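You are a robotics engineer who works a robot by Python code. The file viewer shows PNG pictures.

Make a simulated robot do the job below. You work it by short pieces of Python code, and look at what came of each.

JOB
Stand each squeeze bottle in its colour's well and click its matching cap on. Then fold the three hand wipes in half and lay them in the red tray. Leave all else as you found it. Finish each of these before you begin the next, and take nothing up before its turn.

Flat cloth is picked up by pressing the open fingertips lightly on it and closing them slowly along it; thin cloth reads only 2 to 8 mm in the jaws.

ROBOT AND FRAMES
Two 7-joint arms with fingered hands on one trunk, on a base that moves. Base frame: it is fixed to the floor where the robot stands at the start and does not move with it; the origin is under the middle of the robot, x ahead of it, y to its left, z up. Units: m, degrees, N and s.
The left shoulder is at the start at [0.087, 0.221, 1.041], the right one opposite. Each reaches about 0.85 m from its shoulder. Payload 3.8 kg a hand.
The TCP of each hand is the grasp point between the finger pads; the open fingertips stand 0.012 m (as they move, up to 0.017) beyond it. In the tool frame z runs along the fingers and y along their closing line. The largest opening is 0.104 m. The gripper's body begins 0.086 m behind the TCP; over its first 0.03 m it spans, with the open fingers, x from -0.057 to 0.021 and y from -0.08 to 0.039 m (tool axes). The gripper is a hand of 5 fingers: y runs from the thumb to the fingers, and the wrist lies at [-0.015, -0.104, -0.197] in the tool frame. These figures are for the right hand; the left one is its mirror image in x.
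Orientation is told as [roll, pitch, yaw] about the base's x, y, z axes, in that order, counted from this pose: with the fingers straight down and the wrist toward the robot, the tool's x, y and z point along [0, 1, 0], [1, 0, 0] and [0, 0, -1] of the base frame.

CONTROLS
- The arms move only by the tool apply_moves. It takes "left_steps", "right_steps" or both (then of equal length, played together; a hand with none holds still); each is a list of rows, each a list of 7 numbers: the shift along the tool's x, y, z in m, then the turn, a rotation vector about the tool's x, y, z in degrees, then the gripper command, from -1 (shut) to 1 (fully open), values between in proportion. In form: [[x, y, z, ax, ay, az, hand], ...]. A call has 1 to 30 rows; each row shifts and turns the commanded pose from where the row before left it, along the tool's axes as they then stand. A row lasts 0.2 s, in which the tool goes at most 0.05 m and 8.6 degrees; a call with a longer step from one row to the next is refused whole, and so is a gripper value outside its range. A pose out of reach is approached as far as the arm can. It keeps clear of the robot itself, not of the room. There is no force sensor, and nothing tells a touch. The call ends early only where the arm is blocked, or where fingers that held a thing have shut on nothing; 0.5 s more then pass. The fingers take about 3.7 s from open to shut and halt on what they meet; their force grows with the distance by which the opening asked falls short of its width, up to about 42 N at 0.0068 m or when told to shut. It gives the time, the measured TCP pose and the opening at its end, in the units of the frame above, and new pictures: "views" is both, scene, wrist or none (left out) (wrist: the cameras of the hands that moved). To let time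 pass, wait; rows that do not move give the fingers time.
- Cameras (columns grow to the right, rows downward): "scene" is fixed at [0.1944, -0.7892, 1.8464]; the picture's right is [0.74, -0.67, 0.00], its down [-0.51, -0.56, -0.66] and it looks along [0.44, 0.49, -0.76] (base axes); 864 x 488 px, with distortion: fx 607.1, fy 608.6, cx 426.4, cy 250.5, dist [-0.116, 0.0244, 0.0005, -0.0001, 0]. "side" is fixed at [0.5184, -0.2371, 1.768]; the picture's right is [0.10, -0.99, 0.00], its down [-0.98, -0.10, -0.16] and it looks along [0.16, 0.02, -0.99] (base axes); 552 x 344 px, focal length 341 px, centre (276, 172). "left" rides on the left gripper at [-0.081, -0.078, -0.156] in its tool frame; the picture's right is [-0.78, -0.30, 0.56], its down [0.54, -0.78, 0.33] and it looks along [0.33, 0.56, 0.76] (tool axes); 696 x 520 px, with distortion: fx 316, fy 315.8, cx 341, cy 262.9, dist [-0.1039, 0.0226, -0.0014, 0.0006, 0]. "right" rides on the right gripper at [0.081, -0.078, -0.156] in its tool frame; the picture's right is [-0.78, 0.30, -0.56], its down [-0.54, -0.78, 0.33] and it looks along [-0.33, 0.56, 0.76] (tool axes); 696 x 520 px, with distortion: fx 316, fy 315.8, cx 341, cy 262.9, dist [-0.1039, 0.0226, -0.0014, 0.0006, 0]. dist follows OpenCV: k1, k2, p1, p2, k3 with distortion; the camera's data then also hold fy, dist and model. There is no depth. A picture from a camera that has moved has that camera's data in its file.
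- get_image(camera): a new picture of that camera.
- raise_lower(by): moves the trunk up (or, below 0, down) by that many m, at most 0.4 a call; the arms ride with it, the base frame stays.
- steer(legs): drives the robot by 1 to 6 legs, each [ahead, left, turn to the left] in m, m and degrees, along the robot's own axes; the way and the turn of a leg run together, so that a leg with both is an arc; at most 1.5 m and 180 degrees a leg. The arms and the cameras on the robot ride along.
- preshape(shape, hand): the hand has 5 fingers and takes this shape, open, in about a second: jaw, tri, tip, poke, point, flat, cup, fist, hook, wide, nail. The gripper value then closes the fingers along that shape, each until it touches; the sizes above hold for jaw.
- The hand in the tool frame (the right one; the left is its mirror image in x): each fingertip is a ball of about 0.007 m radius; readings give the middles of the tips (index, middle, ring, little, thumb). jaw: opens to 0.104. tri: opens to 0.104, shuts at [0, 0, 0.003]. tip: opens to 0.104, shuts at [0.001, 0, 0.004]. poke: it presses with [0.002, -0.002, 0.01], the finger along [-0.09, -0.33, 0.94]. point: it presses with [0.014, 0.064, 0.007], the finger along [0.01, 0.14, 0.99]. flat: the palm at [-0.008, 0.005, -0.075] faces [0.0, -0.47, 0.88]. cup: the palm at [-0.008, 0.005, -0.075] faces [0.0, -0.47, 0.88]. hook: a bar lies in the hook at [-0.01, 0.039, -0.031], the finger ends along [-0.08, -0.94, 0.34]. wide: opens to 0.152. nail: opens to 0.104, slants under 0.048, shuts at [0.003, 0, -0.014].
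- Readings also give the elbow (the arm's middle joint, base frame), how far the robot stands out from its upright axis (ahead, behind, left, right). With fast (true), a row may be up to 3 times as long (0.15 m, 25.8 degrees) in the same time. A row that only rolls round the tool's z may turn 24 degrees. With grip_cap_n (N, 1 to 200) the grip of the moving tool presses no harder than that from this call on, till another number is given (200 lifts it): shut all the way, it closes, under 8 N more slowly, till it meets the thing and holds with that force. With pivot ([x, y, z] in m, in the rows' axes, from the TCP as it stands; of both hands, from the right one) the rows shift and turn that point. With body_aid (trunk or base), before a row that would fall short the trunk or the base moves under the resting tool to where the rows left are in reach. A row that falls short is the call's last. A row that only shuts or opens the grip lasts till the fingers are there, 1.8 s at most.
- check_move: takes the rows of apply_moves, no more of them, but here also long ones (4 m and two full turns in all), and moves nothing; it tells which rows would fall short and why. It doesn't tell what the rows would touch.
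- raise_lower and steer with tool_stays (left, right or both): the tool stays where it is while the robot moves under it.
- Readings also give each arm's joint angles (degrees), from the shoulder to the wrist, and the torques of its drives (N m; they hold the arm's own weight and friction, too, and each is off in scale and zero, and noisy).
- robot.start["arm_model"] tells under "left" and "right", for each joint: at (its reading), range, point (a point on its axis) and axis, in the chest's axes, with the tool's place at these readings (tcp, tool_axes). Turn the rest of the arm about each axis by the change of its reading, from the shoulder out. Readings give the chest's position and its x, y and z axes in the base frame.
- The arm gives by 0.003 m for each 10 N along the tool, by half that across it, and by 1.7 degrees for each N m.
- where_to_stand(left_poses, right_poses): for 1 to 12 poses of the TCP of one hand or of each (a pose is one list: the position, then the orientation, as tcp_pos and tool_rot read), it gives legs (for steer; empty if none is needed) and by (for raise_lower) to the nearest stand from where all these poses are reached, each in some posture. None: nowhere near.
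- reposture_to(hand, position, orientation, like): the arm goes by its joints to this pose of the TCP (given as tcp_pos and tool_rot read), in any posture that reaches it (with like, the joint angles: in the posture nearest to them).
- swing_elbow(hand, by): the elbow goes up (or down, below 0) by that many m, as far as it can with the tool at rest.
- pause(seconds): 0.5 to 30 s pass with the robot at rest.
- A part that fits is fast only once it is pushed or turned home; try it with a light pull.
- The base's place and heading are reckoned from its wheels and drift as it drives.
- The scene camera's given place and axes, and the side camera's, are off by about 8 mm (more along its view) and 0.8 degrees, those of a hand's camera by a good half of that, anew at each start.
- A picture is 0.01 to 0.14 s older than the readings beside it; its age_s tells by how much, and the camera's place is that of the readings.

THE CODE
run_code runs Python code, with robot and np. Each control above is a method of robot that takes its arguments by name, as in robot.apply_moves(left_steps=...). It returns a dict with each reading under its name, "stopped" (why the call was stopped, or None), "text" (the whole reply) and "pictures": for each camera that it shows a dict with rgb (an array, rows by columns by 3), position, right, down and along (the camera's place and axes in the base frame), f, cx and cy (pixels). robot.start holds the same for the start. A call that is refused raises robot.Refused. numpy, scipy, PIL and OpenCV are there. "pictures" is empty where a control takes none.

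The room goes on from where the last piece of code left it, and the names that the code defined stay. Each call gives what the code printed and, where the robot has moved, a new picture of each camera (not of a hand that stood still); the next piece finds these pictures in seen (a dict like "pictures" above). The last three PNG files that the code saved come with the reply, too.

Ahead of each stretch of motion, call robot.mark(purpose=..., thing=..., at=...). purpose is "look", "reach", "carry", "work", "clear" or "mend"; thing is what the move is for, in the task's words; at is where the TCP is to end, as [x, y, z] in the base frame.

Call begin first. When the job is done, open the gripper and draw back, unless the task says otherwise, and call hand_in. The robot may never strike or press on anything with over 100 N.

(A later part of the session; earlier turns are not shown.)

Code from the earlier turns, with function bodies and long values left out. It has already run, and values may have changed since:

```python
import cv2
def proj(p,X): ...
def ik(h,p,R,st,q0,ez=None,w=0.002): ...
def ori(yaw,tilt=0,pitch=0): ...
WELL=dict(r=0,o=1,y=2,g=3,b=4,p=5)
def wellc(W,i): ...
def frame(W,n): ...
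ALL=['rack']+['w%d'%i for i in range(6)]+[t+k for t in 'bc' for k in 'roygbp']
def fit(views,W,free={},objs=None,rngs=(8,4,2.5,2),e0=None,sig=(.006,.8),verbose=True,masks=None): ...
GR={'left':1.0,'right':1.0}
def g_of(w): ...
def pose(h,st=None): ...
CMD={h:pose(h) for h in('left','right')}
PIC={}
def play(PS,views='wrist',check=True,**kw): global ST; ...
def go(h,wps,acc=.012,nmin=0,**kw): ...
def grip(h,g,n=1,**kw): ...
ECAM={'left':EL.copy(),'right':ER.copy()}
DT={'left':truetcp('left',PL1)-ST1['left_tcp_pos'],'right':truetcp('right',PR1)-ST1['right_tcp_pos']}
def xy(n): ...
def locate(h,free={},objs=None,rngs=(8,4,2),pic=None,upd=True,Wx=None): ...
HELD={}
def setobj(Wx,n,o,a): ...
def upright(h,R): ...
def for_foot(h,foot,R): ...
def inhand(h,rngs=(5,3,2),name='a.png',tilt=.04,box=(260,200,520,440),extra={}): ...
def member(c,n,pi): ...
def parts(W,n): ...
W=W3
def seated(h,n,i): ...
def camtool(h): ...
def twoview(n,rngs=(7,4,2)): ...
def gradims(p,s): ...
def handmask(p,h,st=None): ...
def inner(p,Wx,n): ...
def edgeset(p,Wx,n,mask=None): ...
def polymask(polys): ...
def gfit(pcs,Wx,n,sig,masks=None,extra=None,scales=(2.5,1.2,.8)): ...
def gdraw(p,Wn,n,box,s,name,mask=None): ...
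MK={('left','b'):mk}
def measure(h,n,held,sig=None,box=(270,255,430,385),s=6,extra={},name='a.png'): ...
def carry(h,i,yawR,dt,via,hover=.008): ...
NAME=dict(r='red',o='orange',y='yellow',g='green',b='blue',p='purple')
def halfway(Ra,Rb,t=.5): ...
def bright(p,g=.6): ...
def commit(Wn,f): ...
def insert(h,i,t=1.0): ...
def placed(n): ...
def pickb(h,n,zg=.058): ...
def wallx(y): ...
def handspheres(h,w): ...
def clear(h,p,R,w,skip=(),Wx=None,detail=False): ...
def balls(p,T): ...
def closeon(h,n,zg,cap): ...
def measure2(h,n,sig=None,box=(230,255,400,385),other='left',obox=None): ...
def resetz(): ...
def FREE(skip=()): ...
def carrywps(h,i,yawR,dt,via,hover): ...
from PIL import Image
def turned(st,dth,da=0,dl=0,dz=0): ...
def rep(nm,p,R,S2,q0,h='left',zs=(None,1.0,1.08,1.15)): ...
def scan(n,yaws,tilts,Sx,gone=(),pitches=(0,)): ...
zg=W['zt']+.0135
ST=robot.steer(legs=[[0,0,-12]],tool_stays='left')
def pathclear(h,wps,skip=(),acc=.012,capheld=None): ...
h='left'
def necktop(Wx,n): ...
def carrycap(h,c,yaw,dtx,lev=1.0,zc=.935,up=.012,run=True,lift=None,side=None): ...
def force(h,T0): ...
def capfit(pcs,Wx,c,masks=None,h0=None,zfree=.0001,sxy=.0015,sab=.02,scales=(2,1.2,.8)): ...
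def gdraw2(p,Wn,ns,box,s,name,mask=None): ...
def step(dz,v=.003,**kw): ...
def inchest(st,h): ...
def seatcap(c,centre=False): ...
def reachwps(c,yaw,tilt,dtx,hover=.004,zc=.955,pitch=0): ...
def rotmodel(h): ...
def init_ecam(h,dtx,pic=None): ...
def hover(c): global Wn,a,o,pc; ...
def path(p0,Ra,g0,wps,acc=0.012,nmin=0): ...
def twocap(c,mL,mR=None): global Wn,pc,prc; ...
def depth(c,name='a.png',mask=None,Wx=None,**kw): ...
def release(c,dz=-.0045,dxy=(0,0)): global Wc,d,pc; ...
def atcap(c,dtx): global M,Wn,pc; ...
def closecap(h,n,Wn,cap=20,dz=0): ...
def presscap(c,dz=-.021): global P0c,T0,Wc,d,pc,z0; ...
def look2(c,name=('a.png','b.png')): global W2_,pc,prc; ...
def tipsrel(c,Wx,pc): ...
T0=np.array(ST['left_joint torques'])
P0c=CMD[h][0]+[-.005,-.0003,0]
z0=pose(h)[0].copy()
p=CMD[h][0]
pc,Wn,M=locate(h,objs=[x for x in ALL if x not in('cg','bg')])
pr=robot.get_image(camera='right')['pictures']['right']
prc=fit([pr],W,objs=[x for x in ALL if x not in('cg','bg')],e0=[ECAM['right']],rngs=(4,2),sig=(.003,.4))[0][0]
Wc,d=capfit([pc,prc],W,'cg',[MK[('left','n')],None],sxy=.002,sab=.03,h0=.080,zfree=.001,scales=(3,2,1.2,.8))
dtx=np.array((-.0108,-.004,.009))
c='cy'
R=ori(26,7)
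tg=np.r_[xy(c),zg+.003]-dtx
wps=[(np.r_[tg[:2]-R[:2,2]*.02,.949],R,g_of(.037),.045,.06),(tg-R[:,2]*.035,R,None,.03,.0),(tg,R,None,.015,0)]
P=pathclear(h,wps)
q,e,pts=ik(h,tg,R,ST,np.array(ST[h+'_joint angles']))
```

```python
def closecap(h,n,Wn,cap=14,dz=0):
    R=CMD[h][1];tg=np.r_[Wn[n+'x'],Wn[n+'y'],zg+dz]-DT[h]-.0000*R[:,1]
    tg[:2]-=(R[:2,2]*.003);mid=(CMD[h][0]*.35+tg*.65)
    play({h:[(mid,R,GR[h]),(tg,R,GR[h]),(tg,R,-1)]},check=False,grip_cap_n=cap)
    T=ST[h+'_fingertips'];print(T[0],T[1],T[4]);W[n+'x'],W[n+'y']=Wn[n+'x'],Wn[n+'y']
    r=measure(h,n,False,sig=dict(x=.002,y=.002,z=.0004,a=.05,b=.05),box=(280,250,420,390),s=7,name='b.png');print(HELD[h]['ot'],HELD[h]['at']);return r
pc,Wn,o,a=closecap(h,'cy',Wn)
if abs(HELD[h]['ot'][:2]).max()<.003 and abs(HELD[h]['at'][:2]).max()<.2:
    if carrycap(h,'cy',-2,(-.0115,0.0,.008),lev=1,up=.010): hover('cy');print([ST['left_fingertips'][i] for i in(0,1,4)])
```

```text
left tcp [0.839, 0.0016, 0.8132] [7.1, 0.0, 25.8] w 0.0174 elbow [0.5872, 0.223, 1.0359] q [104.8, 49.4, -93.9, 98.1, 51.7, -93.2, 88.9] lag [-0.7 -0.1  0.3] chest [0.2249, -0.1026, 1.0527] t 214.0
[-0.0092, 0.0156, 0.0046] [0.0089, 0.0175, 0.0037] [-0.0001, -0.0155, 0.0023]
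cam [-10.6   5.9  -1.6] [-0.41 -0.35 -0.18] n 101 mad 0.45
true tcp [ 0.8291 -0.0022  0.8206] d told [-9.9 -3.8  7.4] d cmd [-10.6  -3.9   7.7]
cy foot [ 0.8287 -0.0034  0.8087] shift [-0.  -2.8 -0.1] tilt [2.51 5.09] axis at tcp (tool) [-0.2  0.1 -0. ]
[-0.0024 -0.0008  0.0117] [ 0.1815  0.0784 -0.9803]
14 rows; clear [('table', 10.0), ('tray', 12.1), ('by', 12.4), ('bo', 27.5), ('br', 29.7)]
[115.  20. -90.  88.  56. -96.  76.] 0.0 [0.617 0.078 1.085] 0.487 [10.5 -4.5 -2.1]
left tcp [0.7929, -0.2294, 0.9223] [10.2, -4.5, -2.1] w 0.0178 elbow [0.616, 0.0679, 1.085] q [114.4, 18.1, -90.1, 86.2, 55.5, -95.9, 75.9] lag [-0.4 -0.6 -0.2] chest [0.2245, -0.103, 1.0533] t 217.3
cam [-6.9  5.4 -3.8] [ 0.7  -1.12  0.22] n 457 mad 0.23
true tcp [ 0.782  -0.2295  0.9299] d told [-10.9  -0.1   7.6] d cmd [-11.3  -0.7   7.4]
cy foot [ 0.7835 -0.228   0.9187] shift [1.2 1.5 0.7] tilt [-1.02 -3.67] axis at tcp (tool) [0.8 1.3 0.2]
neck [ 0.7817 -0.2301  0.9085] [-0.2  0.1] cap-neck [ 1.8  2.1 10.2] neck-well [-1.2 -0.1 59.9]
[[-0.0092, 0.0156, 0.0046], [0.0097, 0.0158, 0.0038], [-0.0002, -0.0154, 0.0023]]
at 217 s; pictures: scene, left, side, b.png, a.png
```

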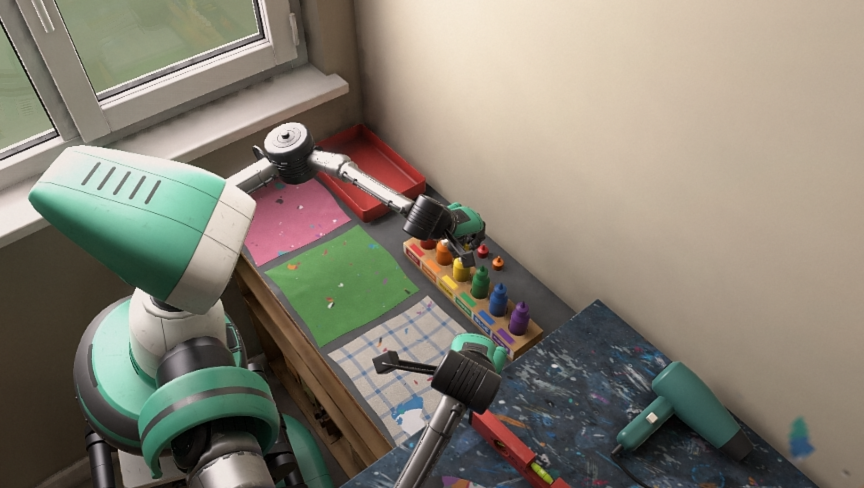

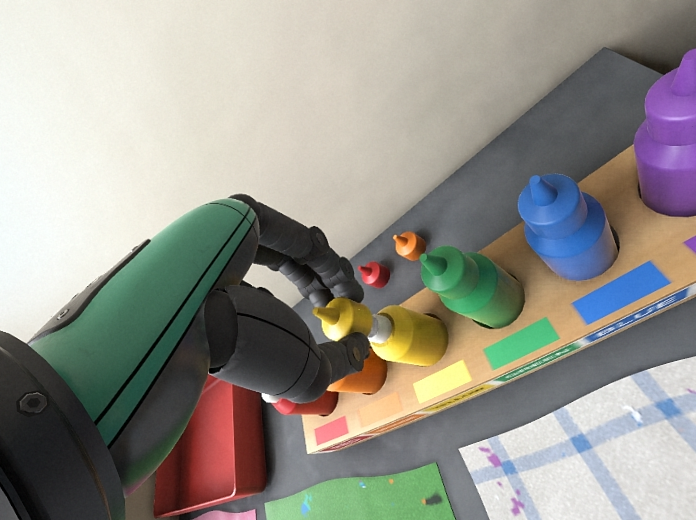

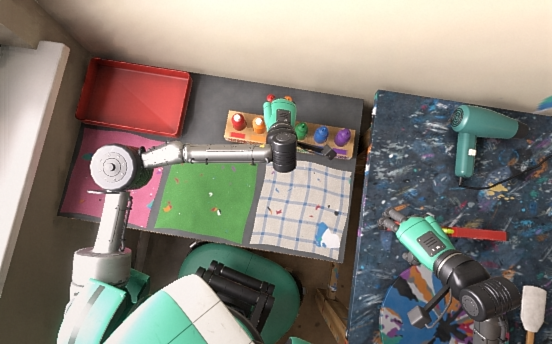

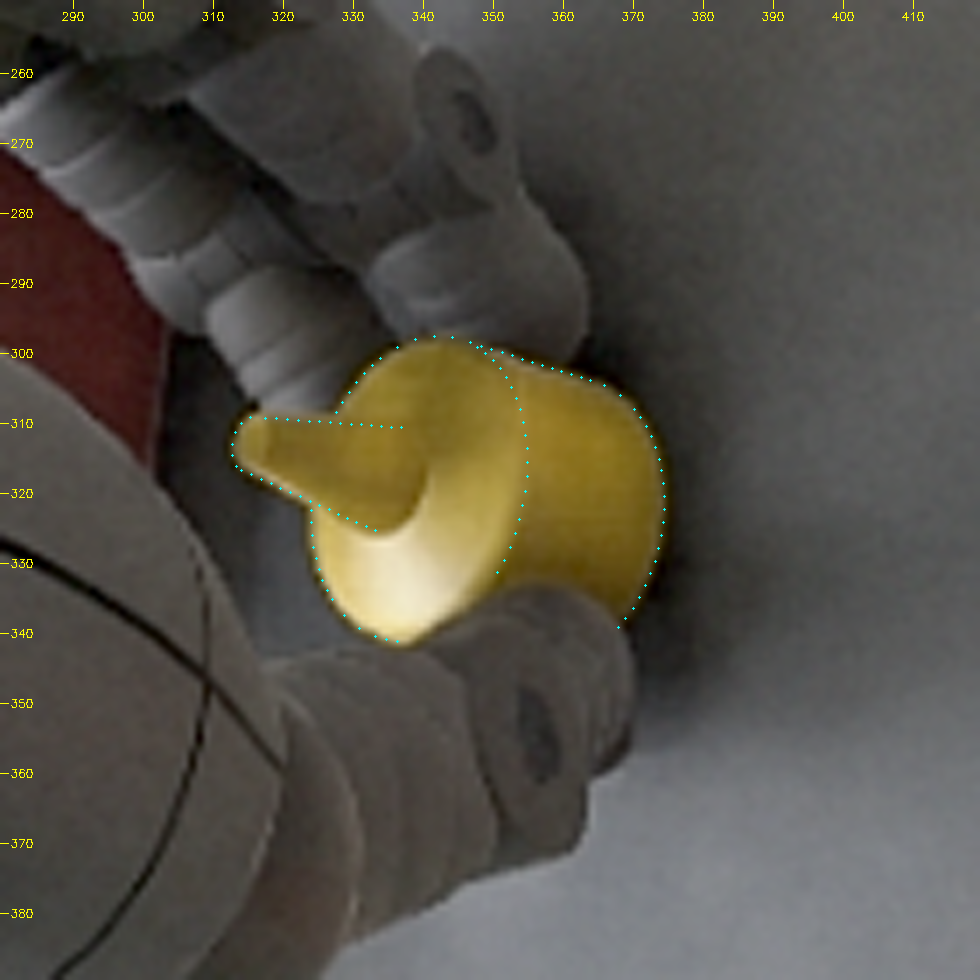

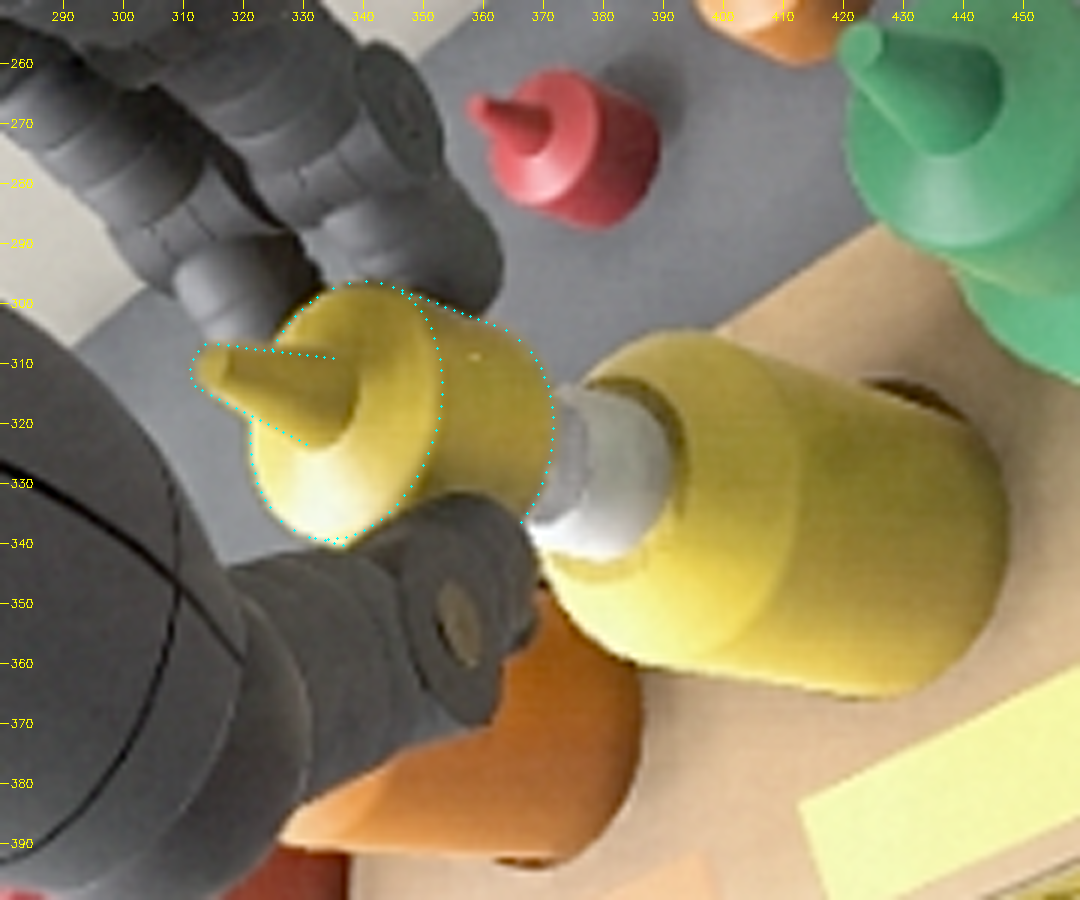

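```python
def slideon(c,wopen=.031):
    global T0,Wc,d,pc
    b='b'+c[1];commit(Wn,FREE());R=halfway(CMD[h][1],upright(h,CMD[h][1]),.8);nt,ab=necktop(W,b);rest=nt-ab*(W['hn']-.0802)
    l0=pose(h)[0]-CMD[h][0];T0=np.array(ST[h+'_joint torques'])
    robot.mark(purpose='carry',thing=NAME[c[1]]+' cap',at=[float(v) for v in for_foot(h,rest,R)])
    if not go(h,[(for_foot(h,nt+[0,0,.003],R),R,None,.006,.002),(for_foot(h,rest,R),R,None,.005)],views=None) : return False
    dl=pose(h)[0]-CMD[h][0]-l0;print('extra lag',(dl*1000).round(1),'F',round(force(h,T0),1),[ST['left_fingertips'][i] for i in(0,1,4)])
    if dl[2]>.0035: PIC.update(robot.get_image(camera=h)['pictures']);return False
    grip(h,g_of(wopen));print([ST['left_fingertips'][i] for i in(0,1,4)])
    pc,_,M=locate(h,objs=[x for x in ALL if x not in(c,b)])
    mk=polymask([[(280,352),(345,352),(355,344),(370,344),(378,355),(378,400),(280,400)]])
    Wc,d=capfit([pc],W,c,[mk],h0=.081,sxy=.002,sab=.025,scales=(3,2,1.2,.8));gdraw2(pc,Wc,[b,c],(290,270,440,380),7,'a.png',mk)
    print('cap - well',((frame(Wc,c)[0]-wellc(W,WELL[c[1]]))*1000).round(1));tipsrel(c,Wc,pc);return True
slideon('cy')
```

```text
rack 0.781 -0.2585 -3.89 bg top [ 0.9 -0.5 60.6] bp top [ 1.1 -0.5 60.6] bo top [-0.4  0.6 60.6] br top [ 0.4  2.2 60.6] bb top [-1.3  1.2 60.6] by top [-1.2 -0.1 59.9]
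left tcp [0.7913, -0.2308, 0.9057] [7.7, -3.9, -1.9] w 0.0163 elbow [0.618, 0.075, 1.0741] q [112.2, 19.5, -89.8, 87.8, 54.6, -93.9, 78.0] lag [-0.4 -0.5  1.8] chest [0.224, -0.1029, 1.0534] t 218.7
extra lag [0.  0.1 2. ] F -2.0 [[-0.0084, 0.0139, 0.0043], [0.0102, 0.0149, 0.004], [0.0006, -0.0164, 0.0038]]
left tcp [0.7917, -0.2306, 0.9042] [7.8, -3.8, -1.9] w 0.0303 elbow [0.618, 0.075, 1.0741] q [112.1, 19.5, -89.8, 87.8, 54.6, -93.9, 78.0] lag [ 0.  -0.3  0.3] chest [0.2245, -0.1029, 1.0533] t 220.2
[[-0.0088, 0.0226, 0.0042], [0.0096, 0.0231, 0.0038], [0.0001, -0.0242, 0.0022]]
cam [-7.2  4.8 -3.5] [ 0.74 -1.15  0.25] n 413 mad 0.27
true tcp [ 0.7808 -0.2306  0.9125] d told [-10.9   0.    8.3] d cmd [-10.9  -0.3   8.6]
cy cap bottom above foot 83.2 mm z 0.903 bottle xy [ 0.7808 -0.2305] dz 0.0 tilt [0.1 0.2]
cap - well [-2.2 -0.4 54.4]
cap in tool [-1.2 -0.6  9.4] [ 0.139  0.068 -0.988]
  tip 0 h 5.6 r 24.4
  tip 1 h 8.6 r 25.2
  tip 4 h 5.7 r 24.0
at 220 s; pictures: scene, left, side, a.png
```

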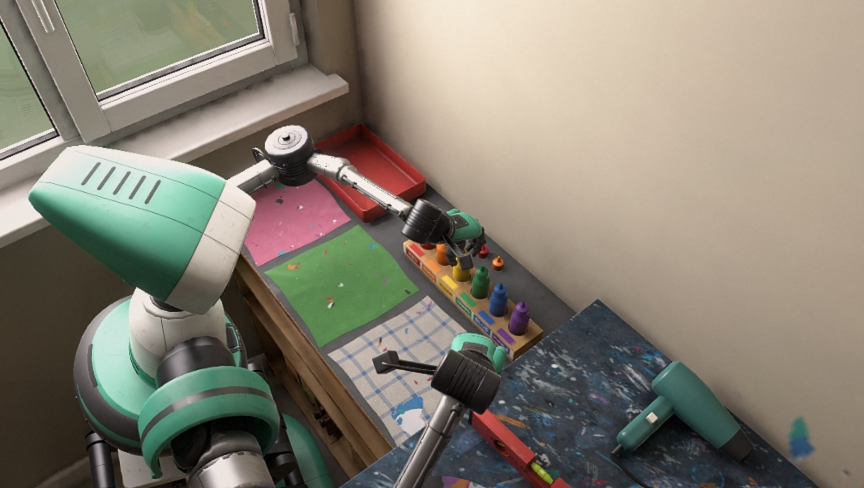

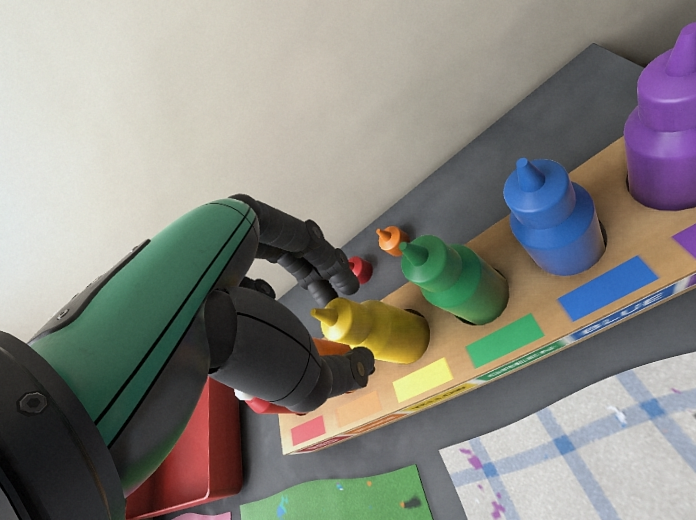

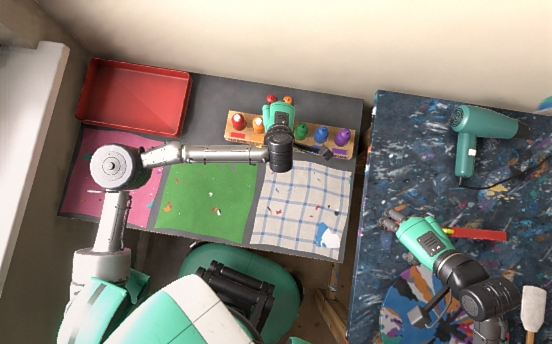

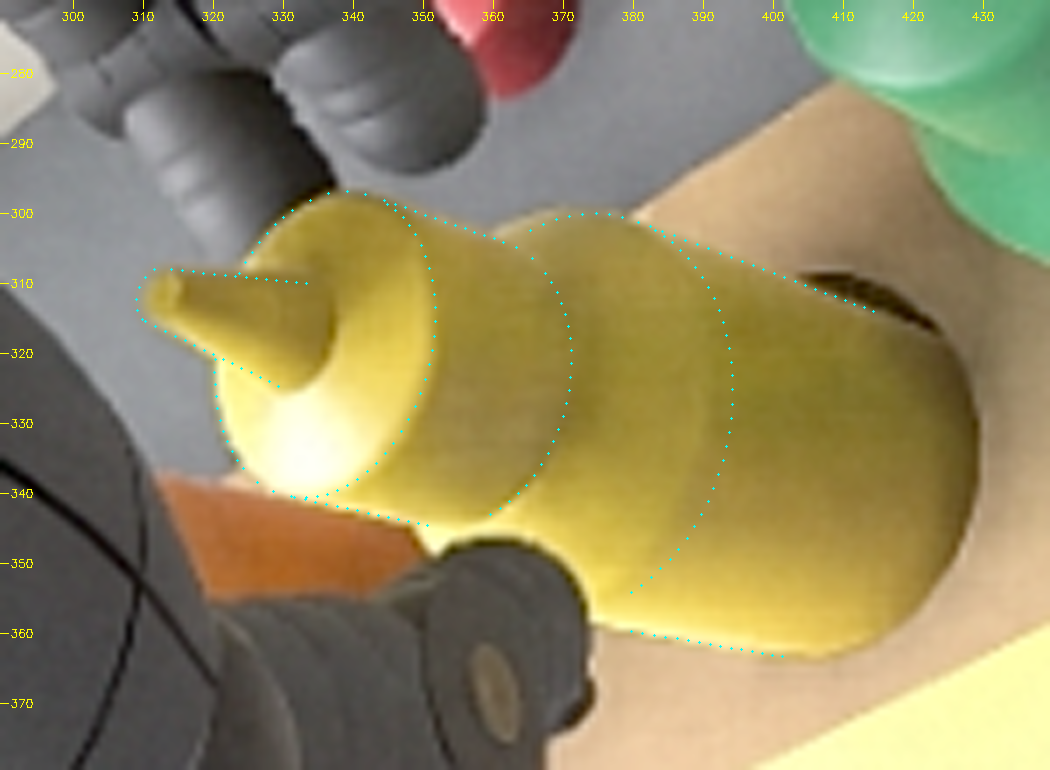

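```python
W['byz']=.8205-W['zt']
def two(c,pc,mk,h0=.081,zfree=.0007):
    b='b'+c[1];pr=robot.get_image(camera='right')['pictures']['right'];prc=fit([pr],W,objs=[x for x in ALL if x not in(c,b)],e0=[ECAM['right']],rngs=(4,2),sig=(.003,.4),verbose=False)[0][0]
    Wc,d=capfit([pc,prc],W,c,[mk,None],sxy=.0015,sab=.015,h0=h0,zfree=zfree,scales=(2,1.2,.8))
    gdraw2(pc,Wc,[b,c],(290,270,440,380),7,'a.png',mk);u=proj(prc,frame(Wc,c)[0]).astype(int);gdraw2(prc,Wc,[b,c],(u[0]-45,u[1]-35,u[0]+30,u[1]+40),11,'b.png')
    o,_,_,a=frame(Wc,c);print('nozzle',(o+a*.027).round(4));return Wc,d
mk=polymask([[(280,352),(345,352),(355,344),(370,344),(378,355),(378,400),(280,400)]])
Wc,d=two('cy',pc,mk)
g=cv2.GaussianBlur(pc['rgb'].astype(np.float32),(0,0),1.0)[290:370,340:440];g=g.sum(2);g=np.clip((g-np.percentile(g,15))/(np.percentile(g,70)-np.percentile(g,15)),0,1)
Image.fromarray(cv2.resize((g*255).astype(np.uint8),None,fx=8,fy=8,interpolation=cv2.INTER_CUBIC)).save('c.png')
```

```text
cy cap bottom above foot 80.8 mm z 0.9021 bottle xy [ 0.7814 -0.2298] dz 0.9 tilt [-0.1 -0. ]
nozzle [ 0.7813 -0.2298  0.9291]
at 220 s; pictures: a.png, b.png, c.png
```

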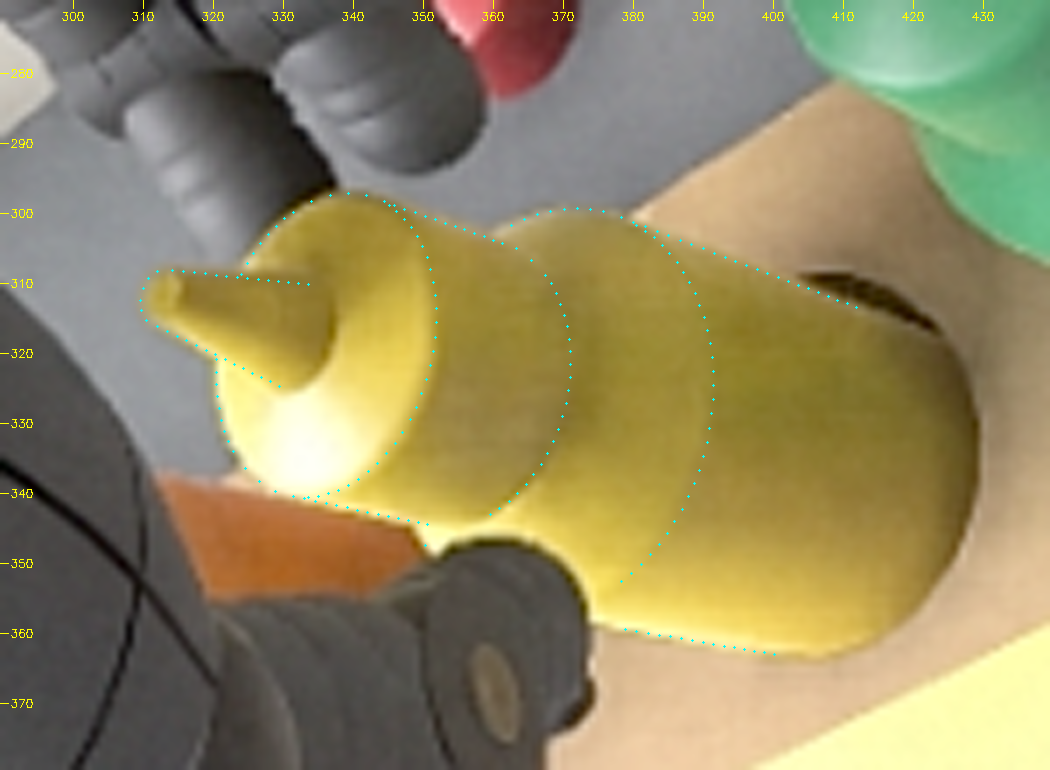

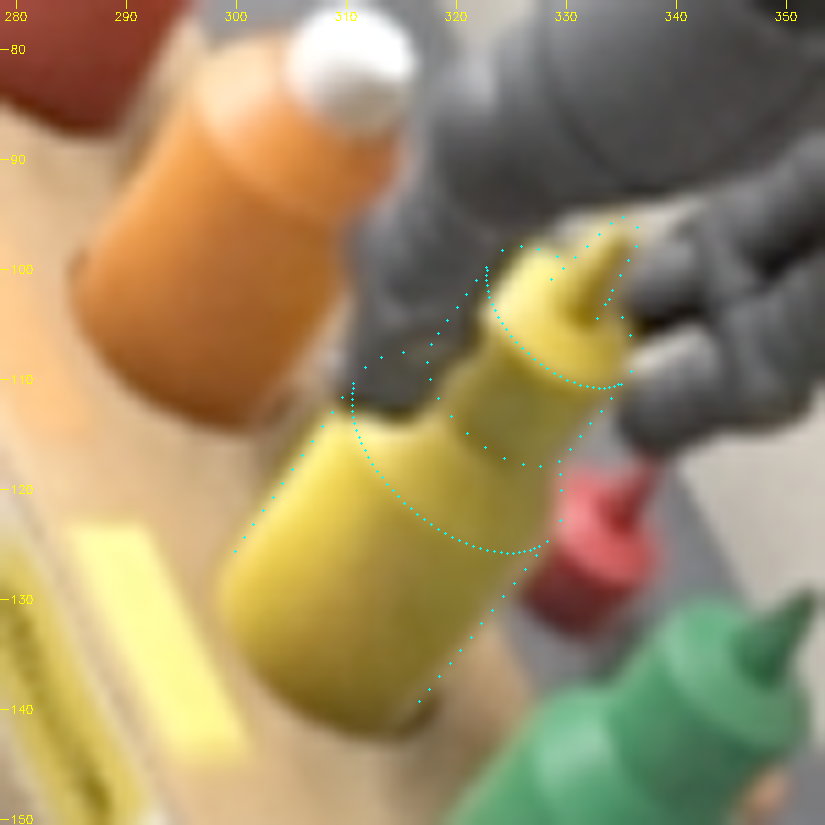

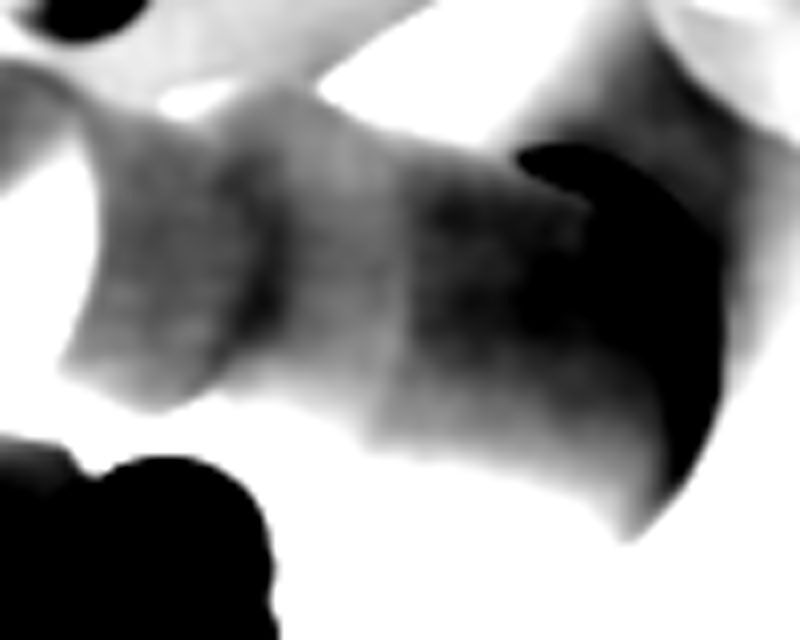

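```python
def forkon(c,Wc,touch=.0285):
    global T0,P0c,z0
    b='b'+c[1]
    for k in 'xyzab': W[b+k]=Wc[b+k];W[c+k]=Wc[c+k]
    o,_,_,a=frame(W,c);nz=o+a*.025;T=np.array(ST[h+'_fingertips']);fy=(T[0,1]+T[1,1])/2;R=ori(-4);zc=.9015
    f=np.r_[nz[:2],zc]-R@[.0007,fy-.001,0]-DT[h];p=CMD[h][0]
    wps=[(np.r_[nz[:2]-DT[h][:2],f[2]+.034],R,None,.014,.006),(f+[0,0,.043],R,None,.012,.005),(f+[0,0,touch],R,None,.005,0)]
    P=pathclear(h,wps);print([clear(h,p+DT[h],R,(g+1)*.052,detail=True)[0] for p,R,g in P])
    robot.mark(purpose='work',thing=NAME[c[1]]+' cap',at=[float(v) for v in f+[0,0,.029]])
    T0=np.array(ST[h+'_joint torques']);ok=play({h:P});print([ST['left_fingertips'][i] for i in(0,1,4)],'F',force(h,T0));return ok
MK[('left','f')]=polymask([[(280,230),(350,230),(358,275),(358,292),(340,296),(335,312),(280,320)],[(280,352),(345,352),(355,344),(370,344),(378,355),(378,400),(280,400)]])
def depth(c,name='a.png',mask=None,Wx=None,box=(290,270,440,380),**kw):
    b='b'+c[1];Wx=Wx or W;mask=MK[('left','cb')] if mask is None else mask
    ps,_,E,_=fit([PIC[h]],Wx,objs=[x for x in ALL if x not in(c,b)],e0=[ECAM[h]],rngs=(4,2),sig=(.002,.3),verbose=False)
    kw={**dict(sxy=.002,sab=.03,scales=(3,2,1.2,.8)),**kw}
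    Wc,d=capfit(ps,Wx,c,[mask],**kw);gdraw2(ps[0],Wc,[b,c],box,7,name,mask);return Wc,d,ps[0]
forkon('cy',Wc);init_ecam(h,DT[h])
Wc,d,pc=depth('cy',mask=MK[('left','f')],h0=.081,box=(290,245,440,365));tipsrel('cy',Wc,pc)
```

```text
9 rows; clear [('cy', -2.6), ('by', 7.4), ('cg', 30.6), ('bo', 36.1), ('bg', 37.6)]
[('cy', 2.9), ('cy', 3.0), ('cy', 6.4), ('cy', 10.0), ('cy', 2.7), ('cy', -0.1), ('cy', -1.2), ('cy', -1.9), ('cy', -2.6)]
left tcp [0.7708, -0.2286, 0.925] [-0.1, -0.3, -3.8] w 0.0311 elbow [0.617, 0.1059, 1.0749] q [112.1, 25.4, -85.1, 94.3, 59.7, -91.4, 79.2] lag [0.5 0.1 3.6] chest [0.224, -0.1027, 1.0534] t 222.5
[[-0.0088, 0.0231, 0.0044], [0.0096, 0.0231, 0.0038], [0.0001, -0.0242, 0.0022]] F -6.964769012018511
cy cap bottom above foot 79.0 mm z 0.9003 bottle xy [ 0.7803 -0.2297] dz 0.0 tilt [-0.1  1.8]
cap in tool [ 0.8 20.  32.7] [ 0.029  0.002 -1.   ]
  tip 0 h 28.0 r 10.9
  tip 1 h 29.1 r 8.5
  tip 4 h 30.4 r 44.2
at 223 s; pictures: scene, left, side, a.png
```

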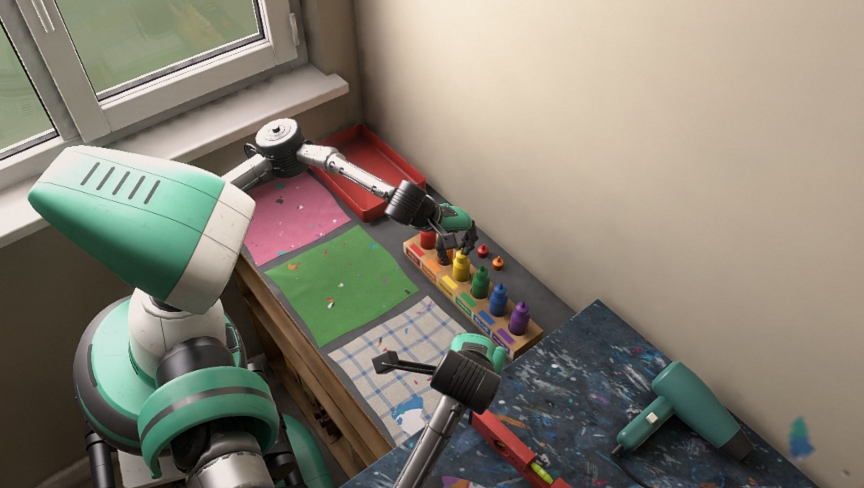

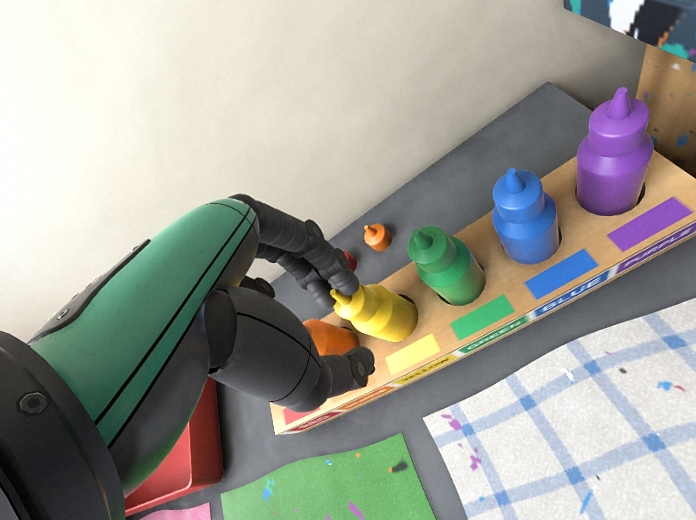

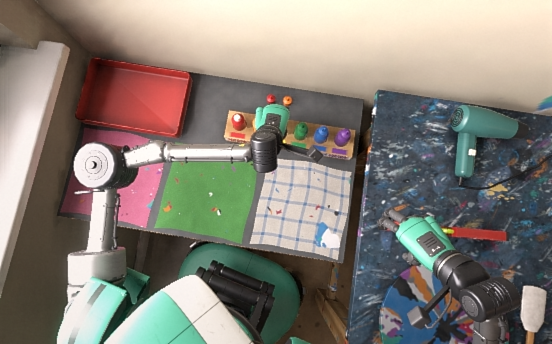

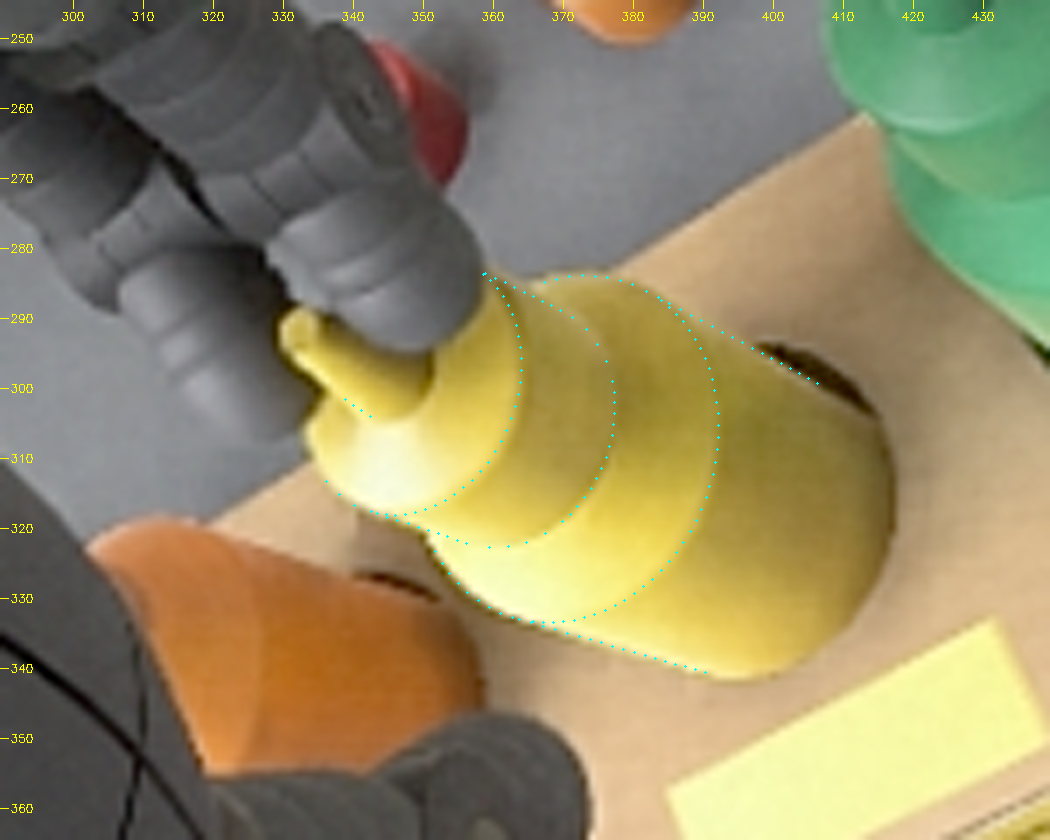

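```python
def forkpress(c,dz=-.0165,dx=.002):
    global Wc,d,pc,P0c,z0
    P0c=CMD[h][0].copy();z0=pose(h)[0].copy()
    go(h,[(P0c+[dx,.0005,dz],None,None,.005)]);print('moved',((pose(h)[0]-z0)*1000).round(1),[ST['left_fingertips'][i] for i in(0,1,4)],'F',force(h,T0))
    Wc,d,pc=depth(c,mask=MK[('left','f')],h0=.080,box=(290,245,440,365));tipsrel(c,Wc,pc)
forkpress('cy')
```

```text
left tcp [0.773, -0.2291, 0.9224] [-0.6, -1.8, -3.8] w 0.0303 elbow [0.6179, 0.107, 1.071] q [111.3, 25.7, -85.4, 94.9, 57.6, -90.4, 80.0] lag [ 0.7 -0.9 17.5] chest [0.2218, -0.1021, 1.0537] t 223.8
moved [ 2.2 -0.5 -2.6] [[-0.009, 0.0219, 0.0045], [0.0087, 0.0206, 0.0035], [0.0001, -0.0242, 0.0022]] F -28.96587146868792
cy cap bottom above foot 78.3 mm z 0.8996 bottle xy [ 0.7806 -0.2299] dz 0.0 tilt [0.1 0.4]
cap in tool [ 0.9 17.4 30.9] [-0.003  0.032 -0.999]
  tip 0 h 26.5 r 10.5
  tip 1 h 27.4 r 8.3
  tip 4 h 27.3 r 42.5
at 224 s; pictures: scene, side, a.png
```

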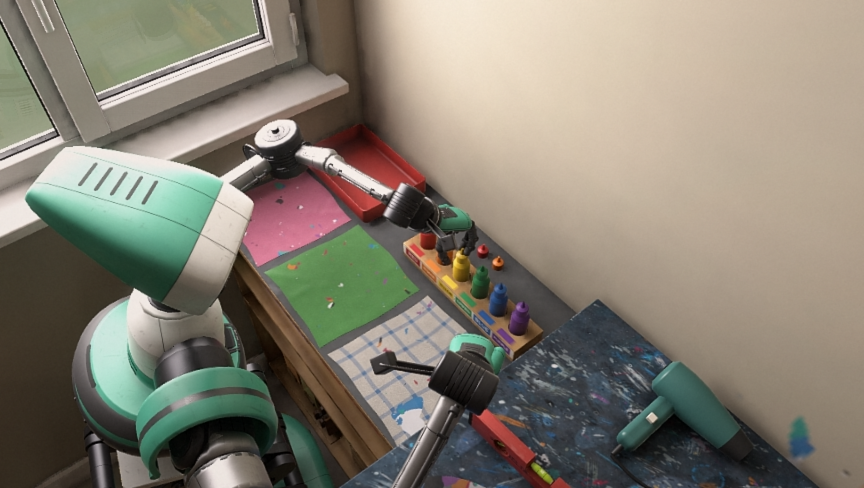

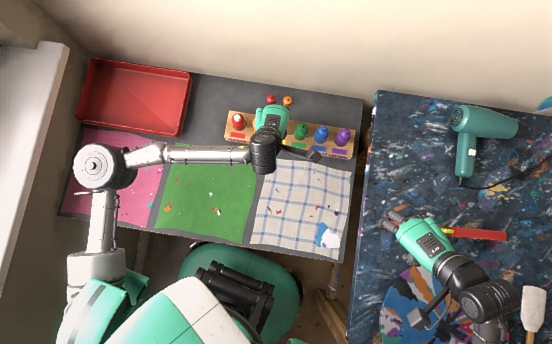

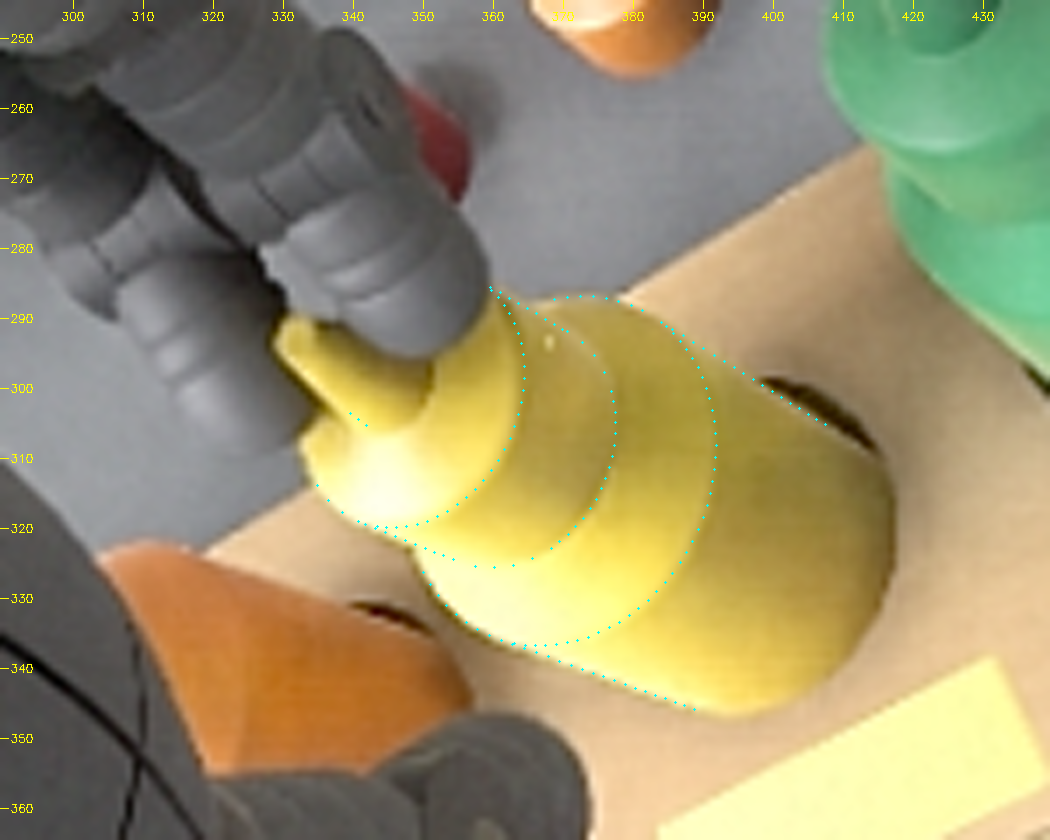

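```python
def forkoff(c):
    global Wc,d,pc
    b='b'+c[1];p=CMD[h][0];top=P0c+[.001,0,.022]
    robot.mark(purpose='clear',thing=NAME[c[1]]+' cap',at=[float(v) for v in top])
    go(h,[(P0c+[0,0,.003],None,None,.009,.003),(top,None,None,.012)])
    init_ecam(h,DT[h]);pc,_,M=locate(h,objs=[x for x in ALL if x not in(c,b)])
    W[b+'z']=.8205-W['zt'];Wc,d=two(c,pc,MK[('left','f')],h0=.080)
    for k in 'xyab': W[b+k]=Wc[b+k]
    seatcap(c)
forkoff('cy')
q0=np.array(ST[h+'_joint angles'])
def scan2(n,yaws,tilts,pitches,gone=(),w=.034):
    out=[]
    for yaw in yaws:
        for tilt in tilts:
            for pt in pitches:
                p=np.r_[xy(n),zg];R=ori(yaw,tilt,pt);c=[x for x in clear('left',p,R,w,skip=[n,*gone],detail=True) if x[0]!='table']
                out.append((c[0][1],yaw,tilt,pt,c[:3]))
    out.sort(key=lambda t:-t[0])
    for o in out[:10]:
        q,e,pts=ik('left',np.r_[xy(n),zg]-DT['left'],ori(*o[1:4]),ST,q0);print(n,*o[1:],q.round(0),np.linalg.norm(pts[5]-pts[1]).round(3),round(e,1))
scan2('co',range(20,75,6),(-12,-6,0,6),(-8,-4,0,4));scan2('co',range(20,75,6),(-12,-6,0,6),(-8,-4,0,4),gone=['cr']);scan2('cr',range(20,75,6),(-12,-6,0,6),(-8,-4,0,4))
```

```text
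left tcp [0.7708, -0.2289, 0.9437] [0.0, 0.2, -3.9] w 0.0311 elbow [0.6161, 0.1029, 1.084] q [114.3, 24.9, -84.3, 93.0, 62.0, -92.6, 77.9] lag [-0.5 -0.2  0.3] chest [0.2252, -0.1031, 1.0521] t 225.3
cam [-7.8  3.5 -5.8] [ 0.7  -1.07  0.26] n 343 mad 0.27
true tcp [ 0.7601 -0.2289  0.9506] d told [-10.7  -0.    6.9] d cmd [-11.3  -0.2   7.2]
cy cap bottom above foot 79.0 mm z 0.8997 bottle xy [ 0.7817 -0.23  ] dz 0.2 tilt [0.6 0.3]
nozzle [ 0.7822 -0.2297  0.9267]
co 44 -6 0 [('wall', 4.7), ('cr', 5.2), ('cg', 11.8)] [103.  -1. -92.  40.  52. -90. 105.] 0.603 0.0
co 50 0 -8 [('cr', 4.2), ('cg', 7.0), ('wall', 7.6)] [ 102.  -20. -100.   11.   53.  -90.   99.] 0.623 7.4
co 44 -12 4 [('cr', 3.9), ('wall', 5.4), ('cy', 6.9)] [102.   7. -89.  52.  52. -88. 111.] 0.583 0.0
co 50 6 -8 [('wall', 3.9), ('cr', 4.8), ('cg', 16.5)] [ 103.  -20. -101.   11.   55.  -91.   95.] 0.623 18.9
co 44 0 -4 [('wall', 3.7), ('cr', 6.2), ('cg', 9.2)] [103. -15. -94.  18.  52. -89.  95.] 0.622 0.0
co 44 -12 0 [('cy', 3.6), ('cr', 4.3), ('wall', 7.3)] [102.   5. -91.  52.  49. -89. 113.] 0.583 0.0
co 50 0 -4 [('cr', 3.4), ('wall', 6.1), ('cg', 13.6)] [103. -18. -97.  11.  54. -89.  97.] 0.623 6.9
co 44 -6 4 [('wall', 3.0), ('cr', 4.9), ('cy', 20.0)] [103.  -0. -90.  40.  55. -89. 103.] 0.604 0.0
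co 50 0 0 [('cr', 2.7), ('wall', 3.4), ('cg', 21.3)] [104. -17. -96.  11.  58. -89.  96.] 0.623 6.6
co 38 -6 -4 [('cg', 2.6), ('wall', 4.2), ('cr', 8.5)] [103.   2. -93.  48.  49. -89. 104.] 0.591 0.0
co 56 -12 4 [('wall', 12.1), ('cy', 12.4), ('cg', 13.1)] [103.  -0. -90.  41.  53. -92. 118.] 0.602 0.0
co 50 -12 4 [('wall', 8.6), ('cy', 9.8), ('cg', 15.3)] [102.   3. -89.  47.  52. -90. 114.] 0.592 0.0
co 62 -12 4 [('wall', 8.5), ('cg', 12.6), ('cy', 13.4)] [103.  -5. -90.  33.  54. -93. 120.] 0.612 0.0
co 50 -6 0 [('wall', 7.5), ('cg', 12.0), ('cy', 19.2)] [103.  -6. -92.  31.  53. -91. 107.] 0.613 0.0
co 50 0 -8 [('cg', 7.0), ('wall', 7.6), ('bg', 15.6)] [ 102.  -20. -100.   11.   53.  -90.   99.] 0.623 7.4
co 56 -6 -4 [('cg', 6.9), ('wall', 11.2), ('bg', 17.0)] [103. -19. -96.  11.  53. -90. 106.] 0.623 2.6
co 56 -6 0 [('wall', 6.5), ('cg', 13.9), ('cy', 21.3)] [103. -17. -96.  11.  57. -89. 104.] 0.623 0.9
co 50 0 -4 [('wall', 6.1), ('cg', 13.6), ('bg', 23.1)] [103. -18. -97.  11.  54. -89.  97.] 0.623 6.9
co 50 -6 4 [('wall', 6.0), ('cg', 21.4), ('cy', 23.1)] [103.  -5. -90.  32.  55. -91. 105.] 0.613 0.0
co 44 -12 4 [('wall', 5.4), ('cy', 6.9), ('by', 17.6)] [102.   7. -89.  52.  52. -88. 111.] 0.583 0.0
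cr 50 -12 4 [('cy', 10.8), ('wall', 10.9), ('co', 12.4)] [102.  15. -89.  61.  52. -92. 116.] 0.565 0.0
cr 50 -6 0 [('wall', 9.8), ('cy', 10.6), ('co', 11.5)] [103.   8. -91.  51.  52. -95. 111.] 0.585 0.0
cr 56 -12 4 [('cy', 9.8), ('co', 9.9), ('wall', 14.4)] [102.  12. -89.  57.  52. -94. 120.] 0.574 0.0
cr 56 -6 0 [('wall', 8.8), ('co', 8.9), ('cy', 12.8)] [103.   4. -91.  45.  53. -97. 114.] 0.596 0.0
cr 50 0 -4 [('wall', 8.4), ('co', 10.3), ('cy', 13.7)] [104.  -0. -94.  39.  52. -97. 104.] 0.605 0.0
cr 50 -6 4 [('wall', 8.3), ('co', 12.0), ('cy', 18.8)] [103.   9. -89.  51.  55. -94. 110.] 0.585 0.0
cr 44 -12 4 [('wall', 7.7), ('cy', 13.4), ('co', 14.8)] [102.  17. -89.  64.  52. -89. 112.] 0.556 0.0
cr 62 -12 4 [('co', 7.5), ('cy', 10.1), ('wall', 10.8)] [102.   9. -89.  52.  53. -97. 124.] 0.584 0.0
cr 50 0 -8 [('cy', 7.4), ('co', 9.8), ('wall', 9.9)] [103.  -2. -96.  38.  50. -98. 106.] 0.605 0.0
cr 44 -6 0 [('wall', 7.0), ('cy', 9.1), ('co', 14.2)] [103.  11. -91.  56.  52. -93. 108.] 0.575 0.0
at 225 s; pictures: scene, left, side, a.png, b.png
```

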